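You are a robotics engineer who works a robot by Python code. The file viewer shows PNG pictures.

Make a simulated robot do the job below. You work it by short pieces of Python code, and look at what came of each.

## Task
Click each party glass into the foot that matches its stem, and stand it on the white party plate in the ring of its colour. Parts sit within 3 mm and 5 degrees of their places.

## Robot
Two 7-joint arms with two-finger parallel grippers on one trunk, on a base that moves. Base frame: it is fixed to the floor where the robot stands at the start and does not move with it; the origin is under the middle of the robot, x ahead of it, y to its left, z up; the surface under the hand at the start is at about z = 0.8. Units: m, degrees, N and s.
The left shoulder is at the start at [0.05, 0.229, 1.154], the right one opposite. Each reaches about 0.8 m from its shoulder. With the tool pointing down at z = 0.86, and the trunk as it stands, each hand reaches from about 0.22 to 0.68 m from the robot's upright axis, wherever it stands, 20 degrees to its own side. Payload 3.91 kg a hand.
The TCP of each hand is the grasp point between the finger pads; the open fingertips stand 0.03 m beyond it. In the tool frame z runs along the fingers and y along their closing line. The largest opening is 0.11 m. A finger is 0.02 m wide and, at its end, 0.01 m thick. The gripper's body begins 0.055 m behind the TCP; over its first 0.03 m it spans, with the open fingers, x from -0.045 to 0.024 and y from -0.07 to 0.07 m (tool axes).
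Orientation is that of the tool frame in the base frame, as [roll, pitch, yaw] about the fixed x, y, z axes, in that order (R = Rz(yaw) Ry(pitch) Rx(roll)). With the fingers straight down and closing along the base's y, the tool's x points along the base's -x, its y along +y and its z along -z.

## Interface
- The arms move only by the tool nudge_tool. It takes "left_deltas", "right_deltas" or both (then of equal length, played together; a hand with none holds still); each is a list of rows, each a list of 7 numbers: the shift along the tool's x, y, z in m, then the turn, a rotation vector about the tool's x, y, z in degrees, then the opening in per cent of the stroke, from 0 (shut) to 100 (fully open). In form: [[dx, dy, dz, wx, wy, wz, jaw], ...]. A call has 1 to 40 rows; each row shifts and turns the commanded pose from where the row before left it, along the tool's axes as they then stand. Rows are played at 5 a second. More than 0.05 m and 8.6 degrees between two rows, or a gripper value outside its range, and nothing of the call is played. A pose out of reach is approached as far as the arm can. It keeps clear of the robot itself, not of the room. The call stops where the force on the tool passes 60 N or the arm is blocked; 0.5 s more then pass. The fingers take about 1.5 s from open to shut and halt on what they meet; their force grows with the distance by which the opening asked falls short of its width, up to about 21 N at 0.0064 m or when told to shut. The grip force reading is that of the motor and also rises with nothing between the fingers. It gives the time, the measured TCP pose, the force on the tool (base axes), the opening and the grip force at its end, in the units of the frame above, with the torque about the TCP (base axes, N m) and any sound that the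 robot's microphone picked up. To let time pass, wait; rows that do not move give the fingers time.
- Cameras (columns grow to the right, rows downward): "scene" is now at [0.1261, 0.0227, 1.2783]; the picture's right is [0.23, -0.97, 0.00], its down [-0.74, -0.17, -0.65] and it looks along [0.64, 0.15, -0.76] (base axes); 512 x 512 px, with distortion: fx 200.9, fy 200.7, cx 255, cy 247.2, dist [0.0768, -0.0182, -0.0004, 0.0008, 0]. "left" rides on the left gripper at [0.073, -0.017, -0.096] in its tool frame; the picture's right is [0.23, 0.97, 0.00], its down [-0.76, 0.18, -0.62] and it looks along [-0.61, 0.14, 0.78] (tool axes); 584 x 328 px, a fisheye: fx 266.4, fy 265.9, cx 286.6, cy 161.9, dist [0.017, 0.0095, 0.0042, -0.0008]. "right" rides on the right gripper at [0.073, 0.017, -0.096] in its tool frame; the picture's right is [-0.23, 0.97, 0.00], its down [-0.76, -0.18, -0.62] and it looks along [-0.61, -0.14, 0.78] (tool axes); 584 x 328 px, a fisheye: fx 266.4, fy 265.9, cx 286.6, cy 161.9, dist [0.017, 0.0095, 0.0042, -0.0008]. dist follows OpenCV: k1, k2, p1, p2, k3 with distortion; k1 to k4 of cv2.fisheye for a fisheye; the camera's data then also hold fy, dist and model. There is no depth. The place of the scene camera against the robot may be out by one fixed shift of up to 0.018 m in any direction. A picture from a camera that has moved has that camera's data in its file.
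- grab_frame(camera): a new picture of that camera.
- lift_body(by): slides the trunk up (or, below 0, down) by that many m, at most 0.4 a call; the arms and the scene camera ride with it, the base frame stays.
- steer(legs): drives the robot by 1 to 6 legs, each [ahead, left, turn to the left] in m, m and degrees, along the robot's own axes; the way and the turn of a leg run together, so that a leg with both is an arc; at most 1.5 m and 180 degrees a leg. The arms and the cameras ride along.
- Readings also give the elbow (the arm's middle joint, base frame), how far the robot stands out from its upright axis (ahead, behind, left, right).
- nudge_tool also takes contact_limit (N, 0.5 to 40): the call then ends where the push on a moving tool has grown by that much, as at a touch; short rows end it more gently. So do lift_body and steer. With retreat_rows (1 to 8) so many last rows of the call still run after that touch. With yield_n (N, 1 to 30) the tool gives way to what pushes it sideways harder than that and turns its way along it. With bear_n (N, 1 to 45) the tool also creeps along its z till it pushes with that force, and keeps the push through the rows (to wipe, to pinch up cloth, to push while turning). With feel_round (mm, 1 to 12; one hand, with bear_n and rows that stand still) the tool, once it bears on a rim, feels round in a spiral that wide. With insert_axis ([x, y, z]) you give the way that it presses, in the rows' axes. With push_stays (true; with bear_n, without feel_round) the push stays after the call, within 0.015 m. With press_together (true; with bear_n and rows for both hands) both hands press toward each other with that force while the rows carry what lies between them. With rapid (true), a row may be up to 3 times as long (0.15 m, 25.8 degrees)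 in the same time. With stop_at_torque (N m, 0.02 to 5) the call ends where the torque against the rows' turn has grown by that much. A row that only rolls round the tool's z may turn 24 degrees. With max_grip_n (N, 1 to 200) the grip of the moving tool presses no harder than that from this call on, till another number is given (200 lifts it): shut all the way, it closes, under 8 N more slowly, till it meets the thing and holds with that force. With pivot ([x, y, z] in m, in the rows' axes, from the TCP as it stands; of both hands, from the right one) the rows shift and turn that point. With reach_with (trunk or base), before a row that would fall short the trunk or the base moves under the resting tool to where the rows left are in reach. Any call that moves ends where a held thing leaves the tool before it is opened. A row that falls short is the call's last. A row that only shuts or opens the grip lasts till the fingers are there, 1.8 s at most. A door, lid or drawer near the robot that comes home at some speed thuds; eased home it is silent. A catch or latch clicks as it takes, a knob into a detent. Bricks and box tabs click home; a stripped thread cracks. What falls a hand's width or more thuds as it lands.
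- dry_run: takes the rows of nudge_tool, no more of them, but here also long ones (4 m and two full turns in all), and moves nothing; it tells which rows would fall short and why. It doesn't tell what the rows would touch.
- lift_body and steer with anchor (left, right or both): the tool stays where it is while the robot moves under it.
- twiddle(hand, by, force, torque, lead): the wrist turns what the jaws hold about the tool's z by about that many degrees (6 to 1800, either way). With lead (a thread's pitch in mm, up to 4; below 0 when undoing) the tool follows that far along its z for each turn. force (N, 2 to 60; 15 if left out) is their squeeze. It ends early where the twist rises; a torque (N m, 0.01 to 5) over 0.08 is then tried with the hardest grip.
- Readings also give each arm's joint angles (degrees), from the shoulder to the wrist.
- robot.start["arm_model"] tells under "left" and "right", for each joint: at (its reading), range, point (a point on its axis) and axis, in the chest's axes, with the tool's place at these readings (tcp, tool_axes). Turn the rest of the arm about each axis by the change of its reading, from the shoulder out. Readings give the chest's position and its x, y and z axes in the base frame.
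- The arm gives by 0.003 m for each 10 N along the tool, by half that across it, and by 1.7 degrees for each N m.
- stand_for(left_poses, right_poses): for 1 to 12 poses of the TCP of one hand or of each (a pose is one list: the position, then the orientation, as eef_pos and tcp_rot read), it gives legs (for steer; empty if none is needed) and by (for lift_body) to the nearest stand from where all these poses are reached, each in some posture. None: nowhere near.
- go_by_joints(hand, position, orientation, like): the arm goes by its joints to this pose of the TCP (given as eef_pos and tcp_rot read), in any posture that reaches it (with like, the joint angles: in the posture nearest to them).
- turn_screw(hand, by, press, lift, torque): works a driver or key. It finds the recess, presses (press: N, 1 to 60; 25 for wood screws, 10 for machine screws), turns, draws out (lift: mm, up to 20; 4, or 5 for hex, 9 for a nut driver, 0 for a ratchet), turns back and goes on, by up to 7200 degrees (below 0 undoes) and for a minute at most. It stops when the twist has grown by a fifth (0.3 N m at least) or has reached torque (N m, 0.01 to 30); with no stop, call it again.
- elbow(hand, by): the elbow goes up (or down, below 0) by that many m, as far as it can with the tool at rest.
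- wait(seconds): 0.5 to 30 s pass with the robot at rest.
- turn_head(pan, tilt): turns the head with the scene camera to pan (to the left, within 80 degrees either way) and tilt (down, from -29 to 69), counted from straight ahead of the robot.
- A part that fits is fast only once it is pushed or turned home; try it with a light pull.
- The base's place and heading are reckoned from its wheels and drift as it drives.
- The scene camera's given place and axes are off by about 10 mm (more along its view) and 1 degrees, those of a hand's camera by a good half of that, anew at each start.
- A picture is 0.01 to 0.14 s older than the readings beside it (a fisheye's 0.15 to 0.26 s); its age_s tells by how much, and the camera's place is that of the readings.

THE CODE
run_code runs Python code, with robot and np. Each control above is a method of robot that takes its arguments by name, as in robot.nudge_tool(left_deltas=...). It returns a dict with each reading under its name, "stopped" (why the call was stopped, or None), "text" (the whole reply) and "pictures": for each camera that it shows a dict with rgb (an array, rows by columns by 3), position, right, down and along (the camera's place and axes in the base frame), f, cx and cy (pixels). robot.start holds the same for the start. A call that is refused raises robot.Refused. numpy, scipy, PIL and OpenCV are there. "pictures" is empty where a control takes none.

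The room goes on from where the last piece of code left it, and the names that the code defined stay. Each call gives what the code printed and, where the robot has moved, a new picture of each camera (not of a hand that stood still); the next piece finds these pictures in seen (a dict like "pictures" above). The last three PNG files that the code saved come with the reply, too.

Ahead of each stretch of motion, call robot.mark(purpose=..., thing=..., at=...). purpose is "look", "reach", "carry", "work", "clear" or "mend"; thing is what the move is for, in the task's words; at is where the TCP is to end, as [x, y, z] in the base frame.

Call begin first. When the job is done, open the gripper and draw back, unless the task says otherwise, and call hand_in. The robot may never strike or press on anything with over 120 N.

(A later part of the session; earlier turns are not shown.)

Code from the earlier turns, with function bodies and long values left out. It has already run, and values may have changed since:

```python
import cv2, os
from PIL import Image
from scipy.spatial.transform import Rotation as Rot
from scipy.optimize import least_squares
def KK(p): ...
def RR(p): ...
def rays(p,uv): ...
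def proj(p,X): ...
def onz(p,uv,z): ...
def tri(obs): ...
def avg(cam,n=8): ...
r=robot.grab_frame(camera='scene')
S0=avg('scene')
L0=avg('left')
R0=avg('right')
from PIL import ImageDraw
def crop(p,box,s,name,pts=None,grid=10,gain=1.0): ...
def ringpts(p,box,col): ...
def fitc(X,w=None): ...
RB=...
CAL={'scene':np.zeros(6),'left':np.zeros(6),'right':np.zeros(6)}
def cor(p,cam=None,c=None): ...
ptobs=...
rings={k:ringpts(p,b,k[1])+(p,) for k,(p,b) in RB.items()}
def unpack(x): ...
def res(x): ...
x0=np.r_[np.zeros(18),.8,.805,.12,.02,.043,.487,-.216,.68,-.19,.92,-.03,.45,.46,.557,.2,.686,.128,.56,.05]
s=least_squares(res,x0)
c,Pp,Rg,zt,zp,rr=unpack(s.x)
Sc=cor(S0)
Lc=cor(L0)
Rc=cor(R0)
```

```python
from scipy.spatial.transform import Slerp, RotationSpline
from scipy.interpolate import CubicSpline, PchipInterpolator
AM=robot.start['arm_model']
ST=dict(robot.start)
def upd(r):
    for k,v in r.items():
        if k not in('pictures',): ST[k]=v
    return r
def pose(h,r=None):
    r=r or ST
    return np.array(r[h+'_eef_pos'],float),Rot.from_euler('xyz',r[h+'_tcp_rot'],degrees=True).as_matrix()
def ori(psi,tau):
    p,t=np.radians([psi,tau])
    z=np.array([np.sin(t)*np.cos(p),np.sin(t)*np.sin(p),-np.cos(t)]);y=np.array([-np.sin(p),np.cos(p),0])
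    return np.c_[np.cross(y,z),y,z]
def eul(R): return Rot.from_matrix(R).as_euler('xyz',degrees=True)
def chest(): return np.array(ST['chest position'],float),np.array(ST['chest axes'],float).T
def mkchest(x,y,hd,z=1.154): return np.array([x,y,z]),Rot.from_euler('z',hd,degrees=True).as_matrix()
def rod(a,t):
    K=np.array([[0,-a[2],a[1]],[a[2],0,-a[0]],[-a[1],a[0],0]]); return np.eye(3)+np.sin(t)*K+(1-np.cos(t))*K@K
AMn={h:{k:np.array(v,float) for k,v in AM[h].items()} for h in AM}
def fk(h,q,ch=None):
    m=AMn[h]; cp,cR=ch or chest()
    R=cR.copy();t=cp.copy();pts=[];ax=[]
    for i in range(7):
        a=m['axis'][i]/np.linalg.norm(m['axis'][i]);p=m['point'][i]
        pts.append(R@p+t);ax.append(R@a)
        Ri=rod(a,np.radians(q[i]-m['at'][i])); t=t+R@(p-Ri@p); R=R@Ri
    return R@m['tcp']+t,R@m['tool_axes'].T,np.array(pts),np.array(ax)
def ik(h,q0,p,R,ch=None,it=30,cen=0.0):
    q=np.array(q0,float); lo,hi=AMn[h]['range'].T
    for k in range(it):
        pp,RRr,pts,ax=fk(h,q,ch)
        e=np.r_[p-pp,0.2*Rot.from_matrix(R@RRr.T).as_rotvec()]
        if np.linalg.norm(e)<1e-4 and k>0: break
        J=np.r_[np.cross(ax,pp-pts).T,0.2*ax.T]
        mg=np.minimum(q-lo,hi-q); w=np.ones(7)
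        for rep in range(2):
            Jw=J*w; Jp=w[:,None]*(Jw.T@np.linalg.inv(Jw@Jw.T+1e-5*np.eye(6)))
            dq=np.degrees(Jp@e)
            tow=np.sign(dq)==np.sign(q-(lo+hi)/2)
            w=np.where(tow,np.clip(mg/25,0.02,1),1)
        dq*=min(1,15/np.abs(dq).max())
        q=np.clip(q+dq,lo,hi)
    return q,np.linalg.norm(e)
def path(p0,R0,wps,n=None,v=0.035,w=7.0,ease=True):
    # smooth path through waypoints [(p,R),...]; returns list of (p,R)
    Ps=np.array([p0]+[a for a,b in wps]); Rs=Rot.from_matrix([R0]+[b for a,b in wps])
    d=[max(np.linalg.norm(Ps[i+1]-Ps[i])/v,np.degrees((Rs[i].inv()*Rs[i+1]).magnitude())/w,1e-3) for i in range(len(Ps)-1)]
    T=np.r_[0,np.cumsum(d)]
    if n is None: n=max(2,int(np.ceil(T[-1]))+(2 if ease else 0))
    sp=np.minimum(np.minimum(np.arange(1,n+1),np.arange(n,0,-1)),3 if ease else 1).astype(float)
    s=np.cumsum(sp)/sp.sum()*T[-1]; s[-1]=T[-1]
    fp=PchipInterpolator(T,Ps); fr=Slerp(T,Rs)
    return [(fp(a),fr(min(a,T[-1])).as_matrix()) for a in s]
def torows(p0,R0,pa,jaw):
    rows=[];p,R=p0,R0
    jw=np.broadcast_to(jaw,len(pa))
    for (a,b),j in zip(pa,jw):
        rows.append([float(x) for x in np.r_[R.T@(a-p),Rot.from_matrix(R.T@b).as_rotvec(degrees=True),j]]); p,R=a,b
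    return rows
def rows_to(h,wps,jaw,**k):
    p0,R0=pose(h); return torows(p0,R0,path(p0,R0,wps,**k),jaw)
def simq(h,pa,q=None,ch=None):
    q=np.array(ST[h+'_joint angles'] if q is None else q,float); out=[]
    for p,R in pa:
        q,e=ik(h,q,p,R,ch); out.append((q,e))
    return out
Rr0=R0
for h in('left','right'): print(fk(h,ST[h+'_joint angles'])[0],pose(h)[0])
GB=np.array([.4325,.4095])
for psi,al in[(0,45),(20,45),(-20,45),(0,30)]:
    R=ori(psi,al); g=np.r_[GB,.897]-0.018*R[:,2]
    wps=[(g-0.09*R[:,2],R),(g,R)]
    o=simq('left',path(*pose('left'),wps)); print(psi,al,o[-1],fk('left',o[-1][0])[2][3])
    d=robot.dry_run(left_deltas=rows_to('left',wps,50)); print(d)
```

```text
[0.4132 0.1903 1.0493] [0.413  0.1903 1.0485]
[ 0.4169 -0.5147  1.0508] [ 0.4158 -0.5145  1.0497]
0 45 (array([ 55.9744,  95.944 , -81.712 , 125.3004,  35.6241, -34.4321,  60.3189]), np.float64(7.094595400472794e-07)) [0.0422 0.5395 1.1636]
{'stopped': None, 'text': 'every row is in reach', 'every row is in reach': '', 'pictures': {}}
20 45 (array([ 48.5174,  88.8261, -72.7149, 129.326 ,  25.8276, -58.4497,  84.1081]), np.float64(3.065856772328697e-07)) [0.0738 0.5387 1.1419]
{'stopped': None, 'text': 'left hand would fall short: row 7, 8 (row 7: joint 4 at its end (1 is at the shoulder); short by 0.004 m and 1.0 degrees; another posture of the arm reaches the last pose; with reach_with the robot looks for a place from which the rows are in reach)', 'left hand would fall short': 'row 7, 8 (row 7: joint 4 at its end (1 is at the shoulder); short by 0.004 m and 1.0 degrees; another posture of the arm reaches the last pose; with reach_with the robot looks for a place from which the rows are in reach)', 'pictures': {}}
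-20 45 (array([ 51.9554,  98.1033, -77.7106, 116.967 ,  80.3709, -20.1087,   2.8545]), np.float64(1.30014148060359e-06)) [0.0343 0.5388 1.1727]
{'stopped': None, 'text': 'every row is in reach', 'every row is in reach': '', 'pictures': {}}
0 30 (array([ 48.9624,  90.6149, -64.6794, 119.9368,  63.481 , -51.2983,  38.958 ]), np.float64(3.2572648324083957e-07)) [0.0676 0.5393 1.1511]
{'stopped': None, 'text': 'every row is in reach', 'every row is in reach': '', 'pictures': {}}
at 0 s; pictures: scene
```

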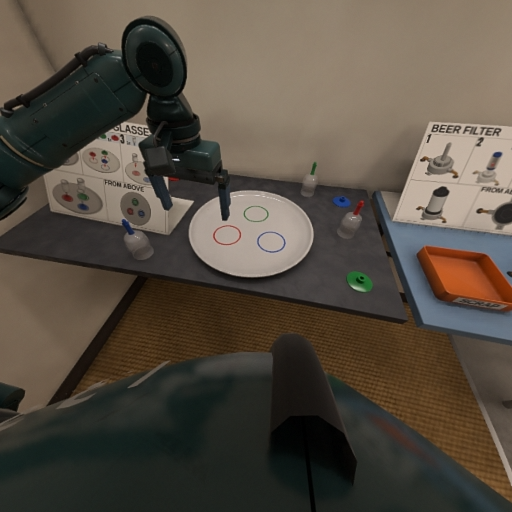

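```python
def sideview(p,base,axis=(0,0,1),zr=(-.03,.14),hw=.045,s=6000,gain=1.3,grid=True):
    # unwarp picture on the plane through the axis that faces the camera
    base=np.array(base,float);a=np.array(axis,float);a/=np.linalg.norm(a)
    u=np.cross(base-p['position'],a);u/=np.linalg.norm(u)
    zz,uu=np.meshgrid(np.arange(zr[1],zr[0],-1/s),np.arange(-hw,hw,1/s),indexing='ij')
    X=base+zz[...,None]*a+uu[...,None]*u
    uv=proj(p,X.reshape(-1,3)).reshape(*zz.shape,2).astype(np.float32)
    im=cv2.remap(p.get('rgbf',p['rgb']).astype(np.float32),uv[...,0],uv[...,1],cv2.INTER_CUBIC)
    im=Image.fromarray(np.clip(im*gain,0,255).astype(np.uint8));d=ImageDraw.Draw(im)
    if grid:
        for z in np.arange(np.ceil(zr[0]*100),zr[1]*100):
            y=(zr[1]-z/100)*s; d.text((2,y-5),str(int(z*10)),fill='yellow')
            for x in np.arange(-int(hw*100),int(hw*100)+1):
                xx=(x/100+hw)*s; d.ellipse([xx-1,y-1,xx+1,y+1],fill='yellow' if x else 'cyan')
    return im
def topview(p,c,hw=.06,s=4000,gain=1.1):
    xx,yy=np.meshgrid(np.arange(hw,-hw,-1/s),np.arange(hw,-hw,-1/s),indexing='ij')
    X=np.array(c)+np.stack([xx,yy,0*xx],-1)
    uv=proj(p,X.reshape(-1,3)).reshape(*xx.shape,2).astype(np.float32)
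    im=cv2.remap(p.get('rgbf',p['rgb']).astype(np.float32),uv[...,0],uv[...,1],cv2.INTER_CUBIC)
    im=Image.fromarray(np.clip(im*gain,0,255).astype(np.uint8));d=ImageDraw.Draw(im)
    n=int(hw*100)
    for i in range(-n,n+1):
        for j in range(-n,n+1):
            x=(hw+i/100)*s;y=(hw+j/100)*s; d.ellipse([x-1,y-1,x+1,y+1],fill='cyan' if i==0 or j==0 else 'yellow')
    return im
def hcat(ims,name):
    W=sum(i.width for i in ims);H=max(i.height for i in ims);o=Image.new('RGB',(W,H));x=0
    for i in ims: o.paste(i,(x,0));x+=i.width
    o.save(name)
hcat([sideview(Lc,Pp['bb']),sideview(Rc,Pp['rb']),sideview(Rc,Pp['gb'])],'a.png')
hcat([sideview(Rc,[.485,-.2142,.8],zr=(-.05,.05)),topview(Rc,[.485,-.2142,.802]),topview(Rc,[.485,-.2142,.8176])],'b.png')
# card top: points of its top edge and right edge
for uv in [(150,124),(124,121)]:
    d=rays(Sc,uv)[0]
    for x in(.54,.58,.62): print(uv,Sc['position']+d*(x-Sc['position'][0])/d[0])
for uv in [(168.7,234.5),(168.2,212),(168,180)]:
    d=rays(Sc,uv)[0];print(Sc['position']+d*(.3756-Sc['position'][1])/d[1])
print(onz(Lc,(530,175),.8))
for uv in [(530,175),(538.5,305)]:
    d=rays(Lc,uv)[0];print(Lc['position']+d*(.80-Lc['position'][1])/d[1])
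print('wall foot',onz(Sc,[(140,277),(55,397)],0.08))
```

```text
(150, 124) [0.54   0.3242 1.1155]
(150, 124) [0.58   0.3544 1.0998]
(150, 124) [0.62   0.3847 1.0842]
(124, 121) [0.54   0.3832 1.1135]
(124, 121) [0.58   0.4191 1.0977]
(124, 121) [0.62   0.455  1.0818]
[0.5189 0.3756 0.7995]
[0.5546 0.3756 0.8643]
[0.6036 0.3756 0.9457]
[[0.5189 0.8054 0.8   ]]
[0.5174 0.8    0.8029]
[0.6692 0.8    1.0594]
wall foot [[0.6988 0.9057 0.08  ]
 [0.0529 0.8854 0.08  ]]
at 0 s; pictures: a.png, b.png
```

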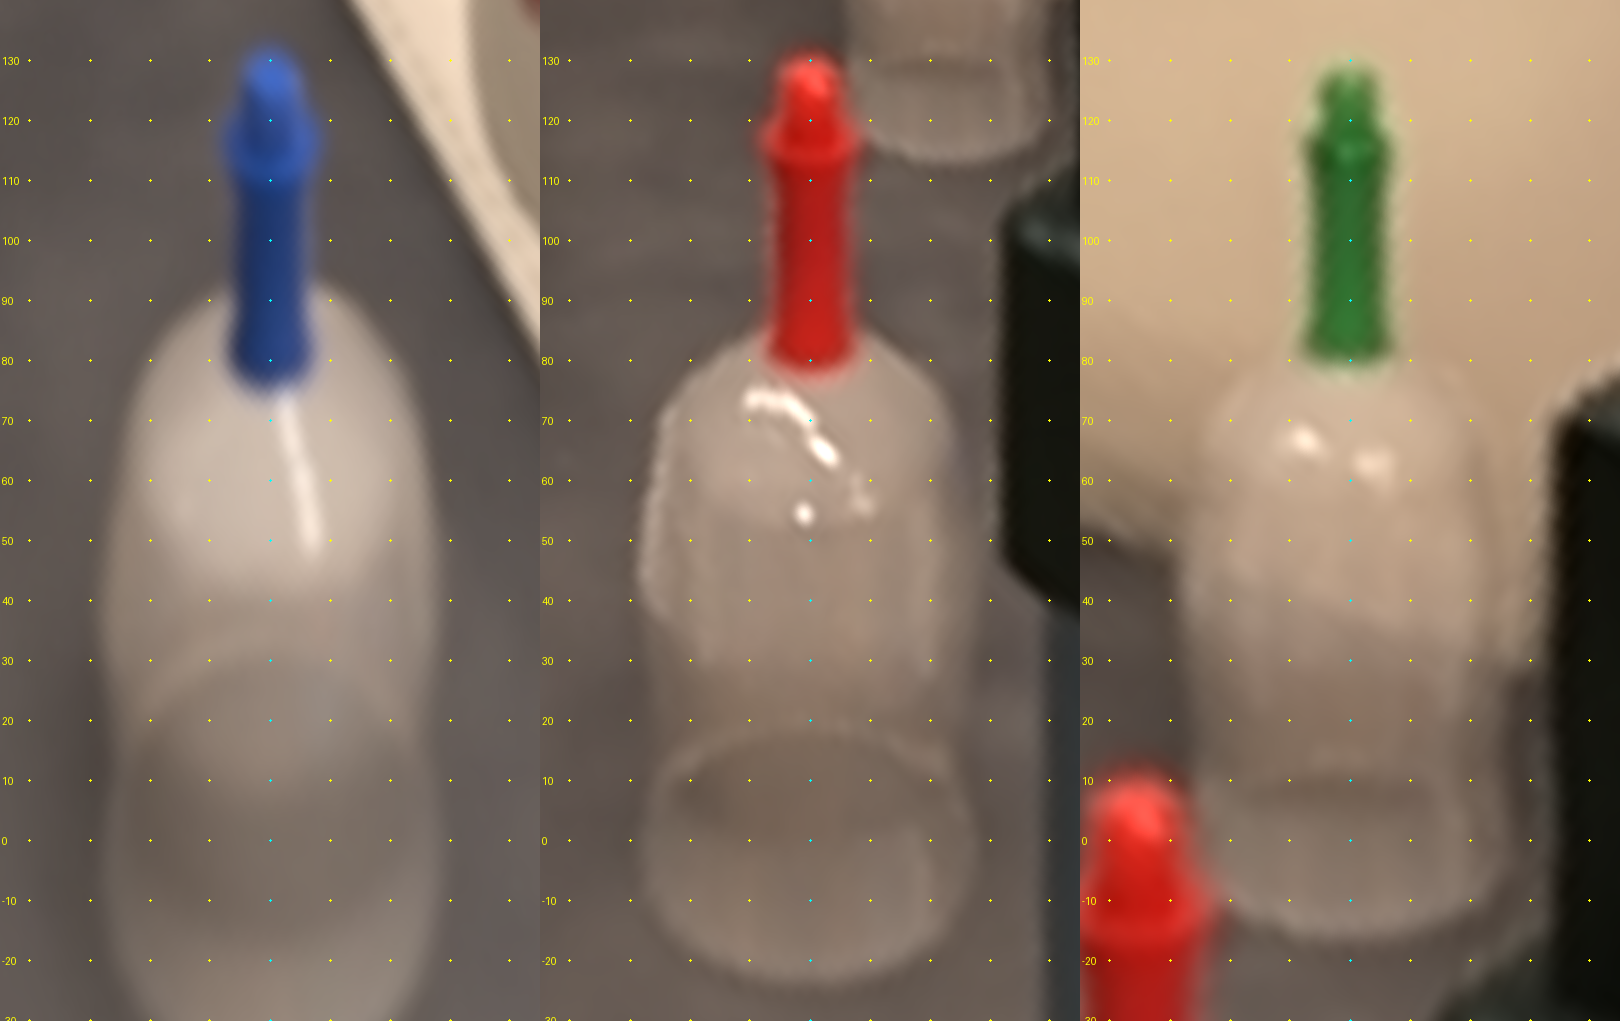

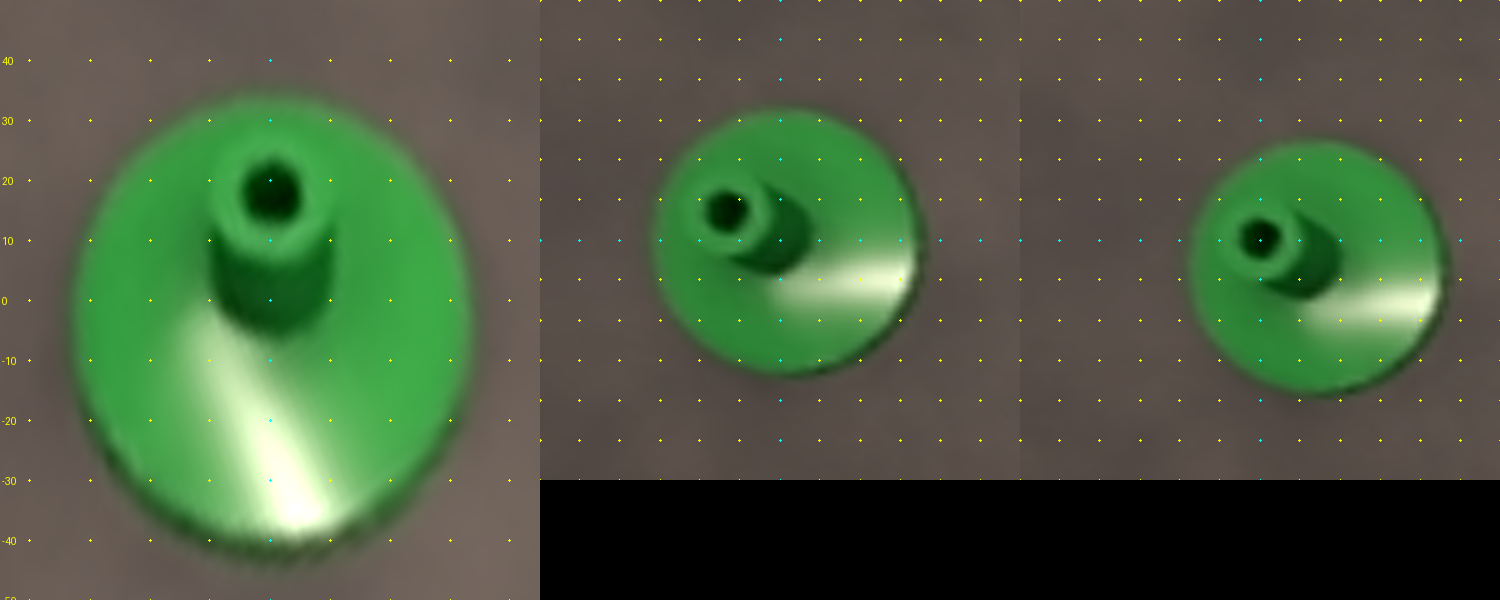

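```python
import itertools,time
AL,BE=45,25
SA,SB,DA=0.1005,0.022,0.016   # where finger lines cross the glass axis (from the rim); A grips DA beyond its TCP
def gripA(rim,g,n,al=None):
    a=np.radians(AL if al is None else al); z=-np.cos(a)*g+np.sin(a)*n; x=-np.sin(a)*g-np.cos(a)*n
    return rim+SA*g-DA*z,np.c_[x,np.cross(z,x),z]
def gripB(rim,g,n,be=None):
    b=np.radians(BE if be is None else be); z=np.cos(b)*g+np.sin(b)*n; x=np.sin(b)*g-np.cos(b)*n
    return rim+SB*g,np.c_[x,np.cross(z,x),z]
UP=np.array([0,0,1.])
def hd(psi): return np.array([np.cos(np.radians(psi)),np.sin(np.radians(psi)),0])
def hoframe(az,el,phi,sg):
    az,el=np.radians([az,el]); g=np.array([np.cos(el)*np.cos(az),np.cos(el)*np.sin(az),np.sin(el)])
    e1=np.array([np.sin(az),-np.cos(az),0]); e2=np.cross(g,e1)  # e2 ~ down
    f=lambda a:np.cos(np.radians(a))*e1+np.sin(np.radians(a))*e2
    return g,f(phi),f(phi+sg*90)
def leg(h,q,a,b,ch=None):
    o=simq(h,path(*a,[b],v=.08,w=20,ease=False),q,ch)
    Q=np.array([q]+[x for x,e in o]); lo,hi=AMn[h]['range'].T
    return Q[-1],np.abs(np.diff(Q,axis=0)).sum(),max(e for x,e in o),np.minimum(Q[-1]-lo,hi-Q[-1]).min()
pk=gripA(np.r_[GB,.8],UP,hd(0)); qA=leg('left',np.array(ST['left_joint angles']),pose('left'),pk)[0]
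pl=gripB(np.array([.853-.17,-.1835,.935]),-UP,hd(5))
pk2=gripA(np.array([.885-.17,-.049+.05,.8]),UP,hd(-20))
out=[];t0=time.time()
for az,el,phi,sg in itertools.product([70,90,110],[-20,0,20],[-45,0,45,90,135],[1,-1]):
    g,nA,nB=hoframe(az,el,phi,sg); rim=np.array([.44,0,1.06])-.05*g
    A=gripA(rim,g,nA);B=gripB(rim,g,nB)
    q1,c1,e1,m1=leg('left',qA,pk,A); q4,c4,e4,m4=leg('left',q1,A,pk2)
    q2,c2,e2,m2=leg('right',np.array(ST['right_joint angles']),pose('right'),B); q3,c3,e3,m3=leg('right',q2,B,pl)
    out.append((c1+c2+c3+c4,az,el,phi,sg,round(max(e1,e2,e3,e4),4),round(m1),round(m2),q1.round(),q2.round()))
out.sort(key=lambda a:a[0])
for o in out[:25]: print(o)
print(time.time()-t0)
```

```text
(np.float64(957.3450133753182), 70, 20, 0, 1, np.float64(0.1732), 19, 0, array([ 53.,  54., -52., 125.,  78., -31.,  74.]), array([128., -23., 147., 126., 120., 111., 172.]))
(np.float64(1018.9802421039526), 90, 20, 0, 1, np.float64(0.1457), 5, 0, array([ 49.,  50., -53., 139.,  28., -49., 121.]), array([122., -23., 147., 110., 107., 115., 172.]))
(np.float64(1024.7884869526933), 70, 0, 0, 1, np.float64(0.1976), 22, 0, array([ 43.,  55., -54., 122., 110., -12.,  46.]), array([141., -23., 147., 132., 114.,  93., 172.]))
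(np.float64(1112.9755648613404), 70, 0, 45, 1, np.float64(0.2835), 29, 0, array([ 58.,  47., -49., 115.,  94., -56., 107.]), array([131., -23., 147., 126., 103., 103., 172.]))
(np.float64(1114.6328257967323), 70, 20, 45, 1, np.float64(0.2545), 27, 0, array([ 67.,  38., -48., 117.,  80., -78., 114.]), array([118., -23., 147., 115., 104., 115., 172.]))
(np.float64(1118.6249970268882), 90, 0, 45, 1, np.float64(0.2696), 13, 0, array([ 56.,  49., -49., 131.,  63., -57., 145.]), array([126., -23., 147., 111.,  91., 110., 172.]))
(np.float64(1128.9631811468316), 90, 0, 45, -1, np.float64(0.1477), 13, 0, array([ 56.,  49., -49., 131.,  63., -57., 145.]), array([121., -23., 147., 116., 134., 115.,  75.]))
(np.float64(1155.451770981856), 110, -20, 90, -1, np.float64(0.107), 1, 0, array([ 50.,  52., -48., 127.,  84., -45., 171.]), array([132., -23., 147., 110., 108., 105., 116.]))
(np.float64(1165.8471097157317), 90, 0, 0, 1, np.float64(0.1657), 8, 0, array([ 30.,  50., -47., 136.,   5., -28., 140.]), array([134., -23., 147., 116., 101., 100., 172.]))
(np.float64(1181.858203696086), 70, 0, 45, -1, np.float64(0.1975), 29, 0, array([ 58.,  47., -49., 115.,  94., -56., 107.]), array([125., -23., 147., 132., 151., 115.,  74.]))
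(np.float64(1182.4929806856032), 90, 20, 45, 1, np.float64(0.2553), 16, 0, array([ 67.,  36., -49., 128.,  64., -86., 142.]), array([117., -23., 147., 100.,  89., 115., 172.]))
(np.float64(1193.066373497813), 70, -20, 45, 1, np.float64(0.3253), 32, 0, array([ 49.,  50., -51., 112., 116., -39.,  90.]), array([146., -23., 147., 135., 103.,  80., 172.]))
(np.float64(1193.4920948103277), 90, -20, 90, -1, np.float64(0.1493), 36, 0, array([ 53.,  45., -47., 108., 112., -61., 136.]), array([139., -23., 147., 127., 121.,  99., 116.]))
(np.float64(1193.5469406555035), 70, 20, 0, -1, np.float64(0.239), 19, 0, array([ 53.,  54., -52., 125.,  78., -31.,  74.]), array([109., -23., 147., 111., 160., 115.,  36.]))
(np.float64(1197.8363995454388), 90, 20, 45, -1, np.float64(0.2029), 16, 0, array([ 67.,  36., -49., 128.,  64., -86., 142.]), array([113., -23., 147., 112., 151., 115.,  86.]))
(np.float64(1198.8103367179237), 110, 0, 45, -1, np.float64(0.12), 3, 0, array([ 49.,  36., -46., 141.,  34., -83., 168.]), array([115., -23., 147.,  98., 120., 115.,  79.]))
(np.float64(1199.9803382870296), 90, -20, 45, -1, np.float64(0.1208), 14, 0, array([ 43.,  55., -51., 130.,  59., -28., 147.]), array([127., -23., 147., 119., 125., 115.,  71.]))
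(np.float64(1203.4666852055666), 90, -20, 45, 1, np.float64(0.3002), 14, 0, array([ 43.,  55., -51., 130.,  59., -28., 147.]), array([139., -23., 147., 120.,  90.,  90., 172.]))
(np.float64(1205.3542035395405), 70, -20, 45, -1, np.float64(0.1702), 32, 0, array([ 49.,  50., -51., 112., 116., -39.,  90.]), array([132., -23., 147., 135., 140., 114.,  69.]))
(np.float64(1207.0699381140162), 110, 20, -45, 1, np.float64(0.0883), 6, 0, array([ 43.,  52., -72., 138., -47., -40., 139.]), array([118., -23., 147., 100., 113., 115., 169.]))
(np.float64(1207.3336374226922), 70, 0, 0, -1, np.float64(0.1741), 22, 0, array([ 43.,  55., -54., 122., 110., -12.,  46.]), array([120., -23., 147., 118., 138., 115.,  26.]))
(np.float64(1210.0411571565023), 70, 20, 45, -1, np.float64(0.2434), 27, 0, array([ 67.,  38., -48., 117.,  80., -78., 114.]), array([119., -23., 147., 128., 164., 115.,  85.]))
(np.float64(1212.9115797343475), 110, 0, 0, 1, np.float64(0.1453), 0, 0, array([ 42.,  42., -69., 144., -25., -66., 160.]), array([127., -23., 147., 100.,  90., 108., 172.]))
(np.float64(1213.7422117848223), 90, 0, 90, -1, np.float64(0.1357), 19, 0, array([ 63.,  37., -45., 107.,  98., -82., 153.]), array([126., -23., 147., 124., 133., 115., 118.]))
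(np.float64(1220.2741207911076), 110, 20, 45, -1, np.float64(0.1712), 7, 0, array([  67.,   26.,  -52.,  133.,   48., -105.,  165.]), array([107., -23., 147.,  95., 136., 115.,  90.]))
8.888627290725708
at 0 s; pictures: none, as the robot has not moved
```

```python
def ikc(h,q0,p,R,ch=None,qn=None,n=12):
    q,e=ik(h,q0,p,R,ch,it=60); lo,hi=AMn[h]['range'].T
    if e>1e-3: return q,e
    for k in range(n):
        gq=-((q-(lo+hi)/2)/((hi-lo)/2))**5*8
        gq[:3]+=(np.array([55,45,-55])-q[:3])*0.1
        q2,e2=ik(h,np.clip(q+gq,lo,hi),p,R,ch)
        if e2<1e-3: q,e=q2,e2
    return q,e
for s5 in(-90,90):
  for s6 in(-70,70):
    print(ikc('right',[55,45,-55,100,s5,s6,0],*pl))
def sols(h,p,R,ch=None):
    o=[]
    for s5,s6,s7 in itertools.product((-90,90),(-60,60),(-90,90)):
        q,e=ikc(h,[55,45,-55,100,s5,s6,s7],p,R,ch)
        if e<1e-3 and not any(np.abs(q-x).max()<40 for x in o): o.append(q.round())
    return o
print(sols('right',*gripB(np.array([.568-.17,.046,.94]),-UP,hd(30))))
for az,el,phi,sg in [(90,0,45,-1),(90,0,45,1),(90,0,0,1),(90,0,90,-1),(70,-20,45,-1),(70,-20,70,-1),(70,-20,0,1),(70,-20,-20,1)]:
    g,nA,nB=hoframe(az,el,phi,sg); rim=np.array([.44,0,1.06])-.05*g
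    A=gripA(rim,g,nA);B=gripB(rim,g,nB)
    print((az,el,phi,sg),leg('left',qA,pk,A)[0].round(),sols('right',*B))
    print(robot.dry_run(right_deltas=rows_to('right',[B],80))['text'])
```

```text
(array([ 59.8358,  11.1599, -32.0782,  55.8424,  28.2149, -82.4335,  14.1727]), np.float64(8.13192846391656e-06))
(array([  75.3117,   22.4938,  -73.4782,   55.8318, -118.7802,   68.7881, -151.7194]), np.float64(2.0678017802405006e-06))
(array([ 70.0576,  20.4609, -61.2834,  55.8352,  52.0965, -73.397 ,  25.0767]), np.float64(4.231398988338187e-06))
(array([ 81.2827,  23.469 , -86.5401,  55.8305,  70.8472, -63.561 ,  30.8102]), np.float64(1.7394811845572735e-06))
[array([  79.,   16.,  -92.,  113., -125.,   80., -110.]), array([ 57.,  13., -72., 113.,  41., -97.,  55.])]
(90, 0, 45, -1) [ 56.  49. -49. 131.  63. -57. 145.] [array([  57.,   51.,  -79.,  114., -136.,  -25., -110.]), array([ 29.,  40., -44., 114., -28.,  21., 131.]), array([ 24.,  35., -36., 114., 136., -25., -36.]), array([ 52.,  50., -74., 114.,  36.,  23.,  76.])]
right hand would fall short: row 14, 15, 16, 17, 18 (row 14: the arm would meet the robot's body; short by 0.021 m and 5.0 degrees; another posture of the arm reaches the last pose; with reach_with the robot looks for a place from which the rows are in reach)
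(90, 0, 45, 1) [ 56.  49. -49. 131.  63. -57. 145.] [array([ 86.,  42., -92.,  93., -21.,  57., -36.]), array([ 117.,   30., -138.,   93., -156.,  -58.,  111.]), array([ 58.,  34., -50.,  93., -53.,  72., -14.]), array([ 68.,  39., -65.,  93., 138., -65., 159.])]
right hand would fall short: row 10, 11, 12, 13, 14, 15, 16, 17, 18, 19, 20, 21 (row 10: joint 6, 7 at its end (1 is at the shoulder); short by 0.009 m and 3.0 degrees; another posture of the arm reaches the last pose; with reach_with the robot looks for a place from which the rows are in reach)
(90, 0, 0, 1) [ 30.  50. -47. 136.   5. -28. 140.] [array([ 91.,  49., -94., 108., -39.,  36., -59.]), array([ 125.,   35., -139.,  108., -155.,  -32.,   69.]), array([ 59.,  42., -52., 108., -70.,  57., -39.]), array([ 59.,  42., -53., 108., 110., -57., 141.])]
right hand would fall short: row 11, 12, 13, 14, 15, 16, 17, 18 (row 11: the arm would meet the robot's body; short by 0.024 m and 5.0 degrees; another posture of the arm reaches the last pose; with reach_with the robot looks for a place from which the rows are in reach)
(90, 0, 90, -1) [ 63.  37. -45. 107.  98. -82. 153.] [array([  46.,   51.,  -59.,  123., -105.,   10., -100.]), array([ 54.,  53., -68., 123.,  62.,  -5.,  97.]), array([ 59.,  54., -74., 123.,  23.,  -2., 137.]), array([ 67.,  55., -83., 123., 120.,   4.,  42.])]
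right hand would fall short: row 12, 13, 14, 15, 16 (row 12: the arm would meet the robot's body; short by 0.024 m and 4.0 degrees; another posture of the arm reaches the last pose; with reach_with the robot looks for a place from which the rows are in reach)
(70, -20, 45, -1) [ 49.  50. -51. 112. 116. -39.  90.] [array([ 122.,   34., -145.,  133.,  -47.,  -51., -170.]), array([ 46.,  49., -60., 133.,  11., -26.,  94.]), array([  30.,   40.,  -42.,  133., -148.,   31., -116.]), array([  83.,   53., -100.,  133.,  153.,   29.,  -33.])]
right hand would fall short: row 11, 12, 13, 14, 15, 16, 17 (row 11: the arm would meet the robot's body; short by 0.004 m and 1.0 degrees; another posture of the arm reaches the last pose; with reach_with the robot looks for a place from which the rows are in reach)
(70, -20, 70, -1) [ 55.  41. -48. 100. 118. -65. 107.] [array([ 123.,   36., -138.,  136.,  -23.,  -47., -164.]), array([ 41.,  41., -50., 136.,  23., -46., 103.]), array([  34.,   36.,  -43.,  136., -154.,   49.,  -86.]), array([ 116.,   41., -131.,  136.,  161.,   44.,    6.])]
right hand would fall short: row 11, 12, 13, 14, 15, 16, 17 (row 11: the arm would meet the robot's body; short by 0.012 m and 2.0 degrees; another posture of the arm reaches the last pose; with reach_with the robot looks for a place from which the rows are in reach)
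(70, -20, 0, 1) [ 23.  44. -40. 117. 150. -15.   7.] [array([ 69.,  38., -55., 118., -99.,  72.,   4.]), array([  44.,    6.,  -20.,  118.,   57., -109.,  170.]), array([ 135.,   33., -133.,  118.,  133.,  -18.,  162.])]
right hand would fall short: row 10, 11, 12, 13, 14, 15, 16, 17, 18, 19 (row 10: the arm would meet the robot's body; short by 0.029 m and 7.0 degrees; another posture of the arm reaches the last pose; with reach_with the robot looks for a place from which the rows are in reach)
(70, -20, -20, 1) [ 12.  30. -30. 110. 159. -26. -26.] [array([ 133.,   35., -129.,  124.,   88.,  -20., -172.]), array([  68.,   38.,  -56.,  124., -110.,   72.,   -6.]), array([ 48.,  19., -31., 124.,  58., -96., 162.]), array([ 147.,   22., -146.,  124.,  132.,   -1.,  152.])]
right hand would fall short: row 10, 11, 12, 13, 14, 15, 16, 17 (row 10: joint 7 at its end (1 is at the shoulder); short by 0.011 m and 2.0 degrees; another posture of the arm reaches the last pose; with reach_with the robot looks for a place from which the rows are in reach)
at 0 s; pictures: scene
```

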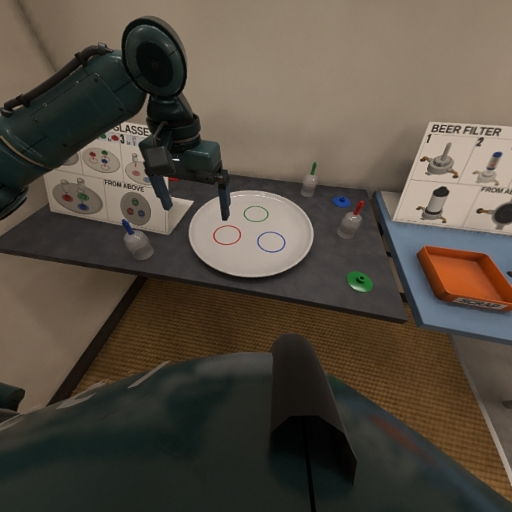

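```python
qB=np.array([70.06,20.46,-61.28,55.84,52.1,-73.4,25.08])
qA2=ikc('left',[70,20,-60,60,-50,-60,-25],*pk2)[0]; print(qA2, sols('left',*pk2))
out=[]
for az,el,phi,sg in itertools.product([70,90,110,130],[-40,-20,0,20],[20,45,70,90,110,135],[1,-1]):
    g,nA,nB=hoframe(az,el,phi,sg); rim=np.array([.44,0,1.04])-.05*g
    A=gripA(rim,g,nA);B=gripB(rim,g,nB)
    q1,c1,e1,m1=leg('left',qA,pk,A); q4,c4,e4,m4=leg('left',q1,A,pk2)
    q2,c2,e2,m2=leg('right',qB,pl,B)
    if max(e1,e2,e4)<1e-3 and min(m1,m2)>8:
        out.append((round(c1+2*c2+c4),az,el,phi,sg,round(m1),round(m2),q1.round(),q2.round()))
out.sort(key=lambda a:a[0])
for o in out[:25]: print(o)
```

```text
[ 60.7595   0.0498 -47.6308  51.3756  27.3535 -55.7163  18.8931] [array([  79.,    7.,  -91.,   51., -124.,   42., -141.]), array([ 66.,   4., -61.,  51.,  37., -52.,  26.])]
(966, 90, -40, 45, -1, 22, 23, array([ 29.,  51., -53., 122., 128.,  -2.,  72.]), array([ 45.,  39., -42., 121.,  79., -50.,  23.]))
(1001, 70, -40, 45, -1, 19, 11, array([ 36.,  45., -49., 106., 145., -35.,  61.]), array([ 44.,  38., -47., 133.,  42., -55.,  61.]))
(1001, 70, -20, 20, -1, 28, 19, array([ 36.,  51., -51., 116., 130., -17.,  48.]), array([ 35.,  47., -51., 125.,  55., -10.,  21.]))
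(1022, 70, 0, 20, -1, 23, 27, array([ 49.,  54., -55., 121.,  90., -27.,  85.]), array([ 30.,  43., -57., 117.,  43.,  19.,  27.]))
(1023, 70, -40, 20, -1, 9, 16, array([ 20.,  39., -40., 110., 155., -23.,  24.]), array([ 45.,  44., -48., 128.,  58., -40.,  26.]))
(1027, 90, -40, 70, -1, 30, 19, array([ 38.,  51., -52., 114., 131., -27.,  95.]), array([ 47.,  36., -41., 125.,  65., -62.,  59.]))
(1060, 110, -40, 90, -1, 22, 31, array([ 41.,  55., -59., 122., 117., -15., 125.]), array([ 52.,  31., -39., 113.,  82., -74.,  54.]))
(1087, 90, -20, 70, -1, 25, 20, array([ 49.,  52., -52., 119.,  97., -41., 132.]), array([ 32.,  38., -35., 124.,  73., -40.,  49.]))
(1089, 70, -40, 70, -1, 26, 10, array([ 44.,  40., -49.,  94., 138., -58.,  87.]), array([ 48.,  32., -47., 134.,  37., -73.,  88.]))
(1094, 70, -20, 45, -1, 33, 13, array([ 47.,  50., -52., 111., 117., -38.,  86.]), array([ 25.,  38., -40., 131.,  33., -29.,  59.]))
(1106, 90, -40, 90, -1, 30, 19, array([ 41.,  45., -49., 103., 134., -48., 106.]), array([ 51.,  32., -42., 125.,  60., -74.,  82.]))
(1107, 70, 20, 20, -1, 19, 40, array([ 56.,  49., -51., 125.,  73., -50.,  95.]), array([ 23.,  31., -54., 104.,  30.,  41.,  35.]))
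(1135, 70, 0, 45, -1, 29, 20, array([ 56.,  47., -50., 115.,  93., -54., 105.]), array([ 14.,  33., -39., 124.,  35.,  -2.,  50.]))
(1148, 110, -40, 110, -1, 30, 31, array([ 37.,  49., -50., 111., 134., -37., 122.]), array([ 55.,  27., -39., 112.,  78., -84.,  77.]))
(1161, 90, -20, 45, -1, 15, 26, array([ 40.,  55., -52., 129.,  58., -25., 145.]), array([ 30.,  38., -36., 118.,  97., -34.,   2.]))
(1165, 70, 20, 45, -1, 27, 32, array([ 64.,  39., -49., 117.,  79., -75., 113.]), array([ 17.,  31., -50., 112.,  42.,  29.,  44.]))
(1179, 70, -40, 90, -1, 27, 12, array([ 50.,  32., -49.,  81., 137., -77., 101.]), array([ 52.,  27., -47., 132.,  38., -86., 107.]))
(1182, 90, -20, 90, -1, 36, 18, array([ 51.,  45., -48., 108., 111., -59., 134.]), array([ 35.,  35., -35., 126.,  65., -52.,  76.]))
(1183, 110, -40, 70, -1, 8, 33, array([ 18.,  45., -38., 130.,  49., -21., 164.]), array([ 49.,  33., -39., 111.,  90., -67.,  29.]))
(1192, 90, -40, 110, -1, 26, 22, array([ 45.,  37., -47.,  90., 138., -68., 117.]), array([ 54.,  27., -42., 122.,  60., -86., 102.]))
(1199, 70, -20, 70, -1, 45, 9, array([ 53.,  41., -48.,  99., 117., -64., 104.]), array([ 27.,  33., -39., 135.,  26., -48.,  87.]))
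(1204, 130, -40, 110, -1, 17, 25, array([ 63.,  59., -89., 127., 111.,   8., 150.]), array([ 59.,  23., -40.,  99.,  91., -90.,  54.]))
(1207, 90, 0, 70, -1, 24, 25, array([ 59.,  43., -48., 120.,  84., -69., 147.]), array([ 18.,  31., -30., 119.,  98., -28.,  20.]))
(1210, 110, -20, 110, -1, 13, 34, array([ 48.,  49., -48., 115., 108., -50., 159.]), array([ 44.,  29., -32., 110.,  88., -71.,  70.]))
(1226, 90, 0, 90, -1, 21, 22, array([ 61.,  38., -46., 108.,  97., -80., 151.]), array([ 21.,  32., -29., 122.,  80., -34.,  59.]))
at 0 s; pictures: none, as the robot has not moved
```

```python
LOG=[]
def snap(cam,n=6):
    p=avg(cam,n); p['cam']=cam
    p['tool']={h:pose(h) for h in('left','right')}; p['base']=np.array(ST['robot x, y, heading']); p['w']={h:ST[h+'_gripper_width'] for h in('left','right')}
    LOG.append(p); return p
for p in(S0,L0,R0):
    p['tool']={h:pose(h) for h in('left','right')}; p['base']=np.array(ST['robot x, y, heading']); p['w']={h:.11 for h in('left','right')}
def go(**k):
    r=upd(robot.nudge_tool(**k)); print(r['text']); return r
pk=gripA(np.r_[GB,.8],UP,hd(0))
pre=(pk[0]-.06*pk[1][:,2],pk[1])
rows=rows_to('left',[pre],40)
print(robot.dry_run(left_deltas=rows)['text'])
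if 'every' in robot.dry_run(left_deltas=rows)['text']:
    robot.mark(purpose='reach',thing='blue party glass',at=[float(x) for x in pk[0]])
    go(left_deltas=rows); print(pre[0],eul(pre[1]))
    L1=snap('left');S1=snap('scene')
    crop(L1,(130,0,450,230),4,'a.png',grid=20)
    crop(S1,(60,110,260,280),5,'b.png',grid=20,gain=1.3)
```

```text
every row is in reach
clock: 2.3
left_eef_pos: [0.378, 0.4108, 0.9537]
left_tcp_rot: [-179.9, 45.0, 180.0]
left_wrist_force: [-0.2, -0.5, 0.7]
left_ft_torque: [0.03, -0.02, 0.0]
left_gripper_width: 0.0443
left_grasp_force: 0.0
left_joint angles: [56.8, 107.2, -78.0, 134.4, 44.4, -34.2, 54.9]
left_elbow: [-0.0117, 0.5325, 1.1967]
right_eef_pos: [0.4157, -0.5146, 1.0497]
right_tcp_rot: [-180.0, 0.0, -179.9]
right_wrist_force: [0.0, 0.5, 0.1]
right_ft_torque: [0.0, 0.01, -0.01]
right_gripper_width: 0.1098
right_grasp_force: 0.1
right_joint angles: [114.0, -3.9, 102.7, 86.3, 65.1, 81.5, 102.1]
right_elbow: [0.3376, -0.2284, 1.2773]
left joints allow a turn about the tool's z of: [340.0, -130.0]
trunk travel left (down, up): [-0.374, 0.129]
robot x, y, heading: [-0.0004, 0.0005, -0.0]
stands out: [0.461, 0.295, 0.593, 0.585]
chest position: [0.0008, 0.0002, 1.1544]
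chest axes: [[1.0, 0.0, 0.0], [0.0, 1.0, 0.0], [0.0, 0.0, 1.0]]
head pan, tilt: [13.2, 49.2]
[0.3788 0.4095 0.9542] [180.  45. 180.]
at 2 s; pictures: scene, left, a.png, b.png
```

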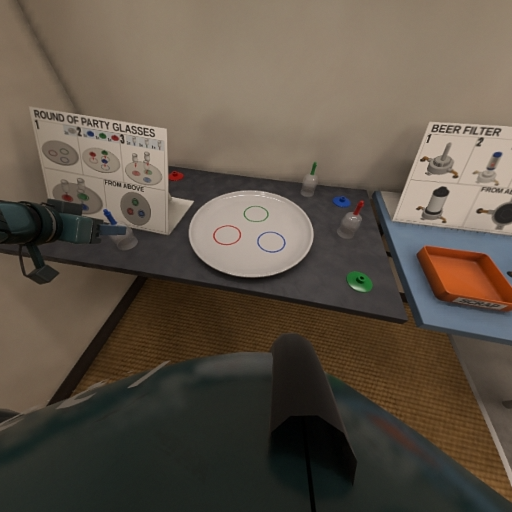

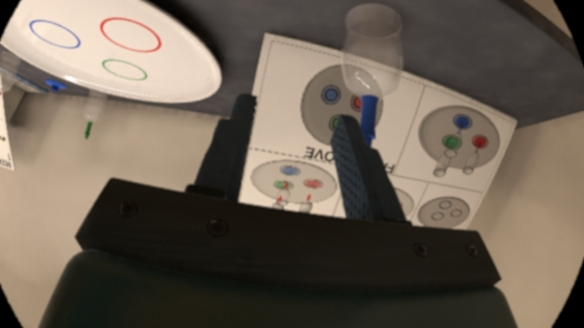

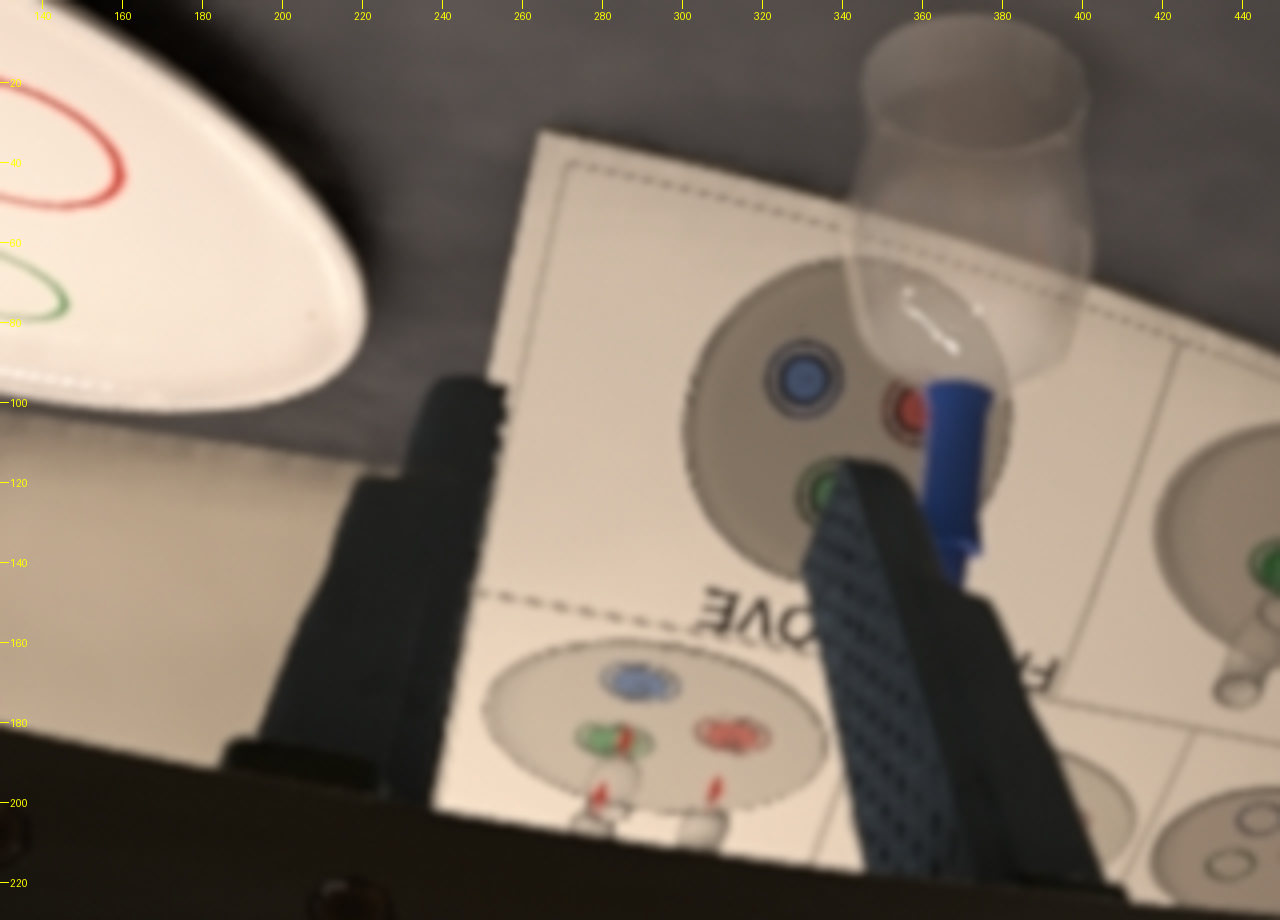

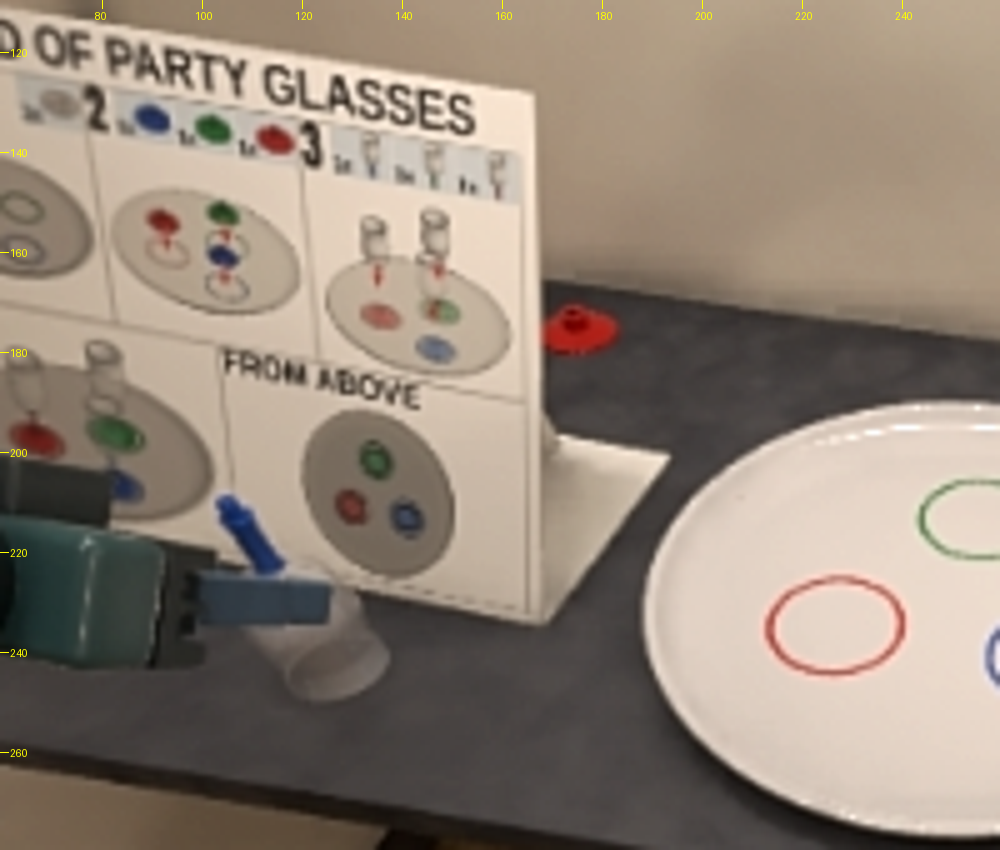

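```python
print(onz(cor(S1),(127,243.7),.8),onz(cor(L1),(373,20),.8),tri([(cor(S1),(104.5,209.3)),(cor(L1),(366,150))]))
d=np.abs(S1['rgbf']-S0['rgbf']).max(-1); Image.fromarray(np.clip(d*4,0,255).astype(np.uint8)).resize((1024,1024)).save('a.png')
b=onz(cor(L1),(373,20),.8)[0]
hcat([sideview(cor(L1),b,gain=1),sideview(cor(S1),b),topview(cor(L1),b)],'b.png')
def tips(p,h):
    t,R=p['tool'][h];w=p['w'][h]/2
    return np.array([t+R@np.array([x,y,z]) for x in(-.01,.01) for y in(-w,w) for z in(.03,.02,.01,0,-.01,-.02)])
hcat([crop(L1,(220,80,380,200),6,None,pts=proj(cor(L1),tips(L1,'left')),gain=2),crop(L0,(130,70,220,190),6,None,pts=proj(cor(L0),tips(L0,'left')),gain=2),crop(L0,(370,110,460,230),6,None,pts=proj(cor(L0),tips(L0,'left')),gain=2)],'c.png')
```

```text
[[0.4511 0.474  0.8   ]] [[0.452  0.4751 0.8   ]] (array([0.4584, 0.4803, 0.9245]), [0.0003, 0.0003])
at 2 s; pictures: a.png, b.png
```

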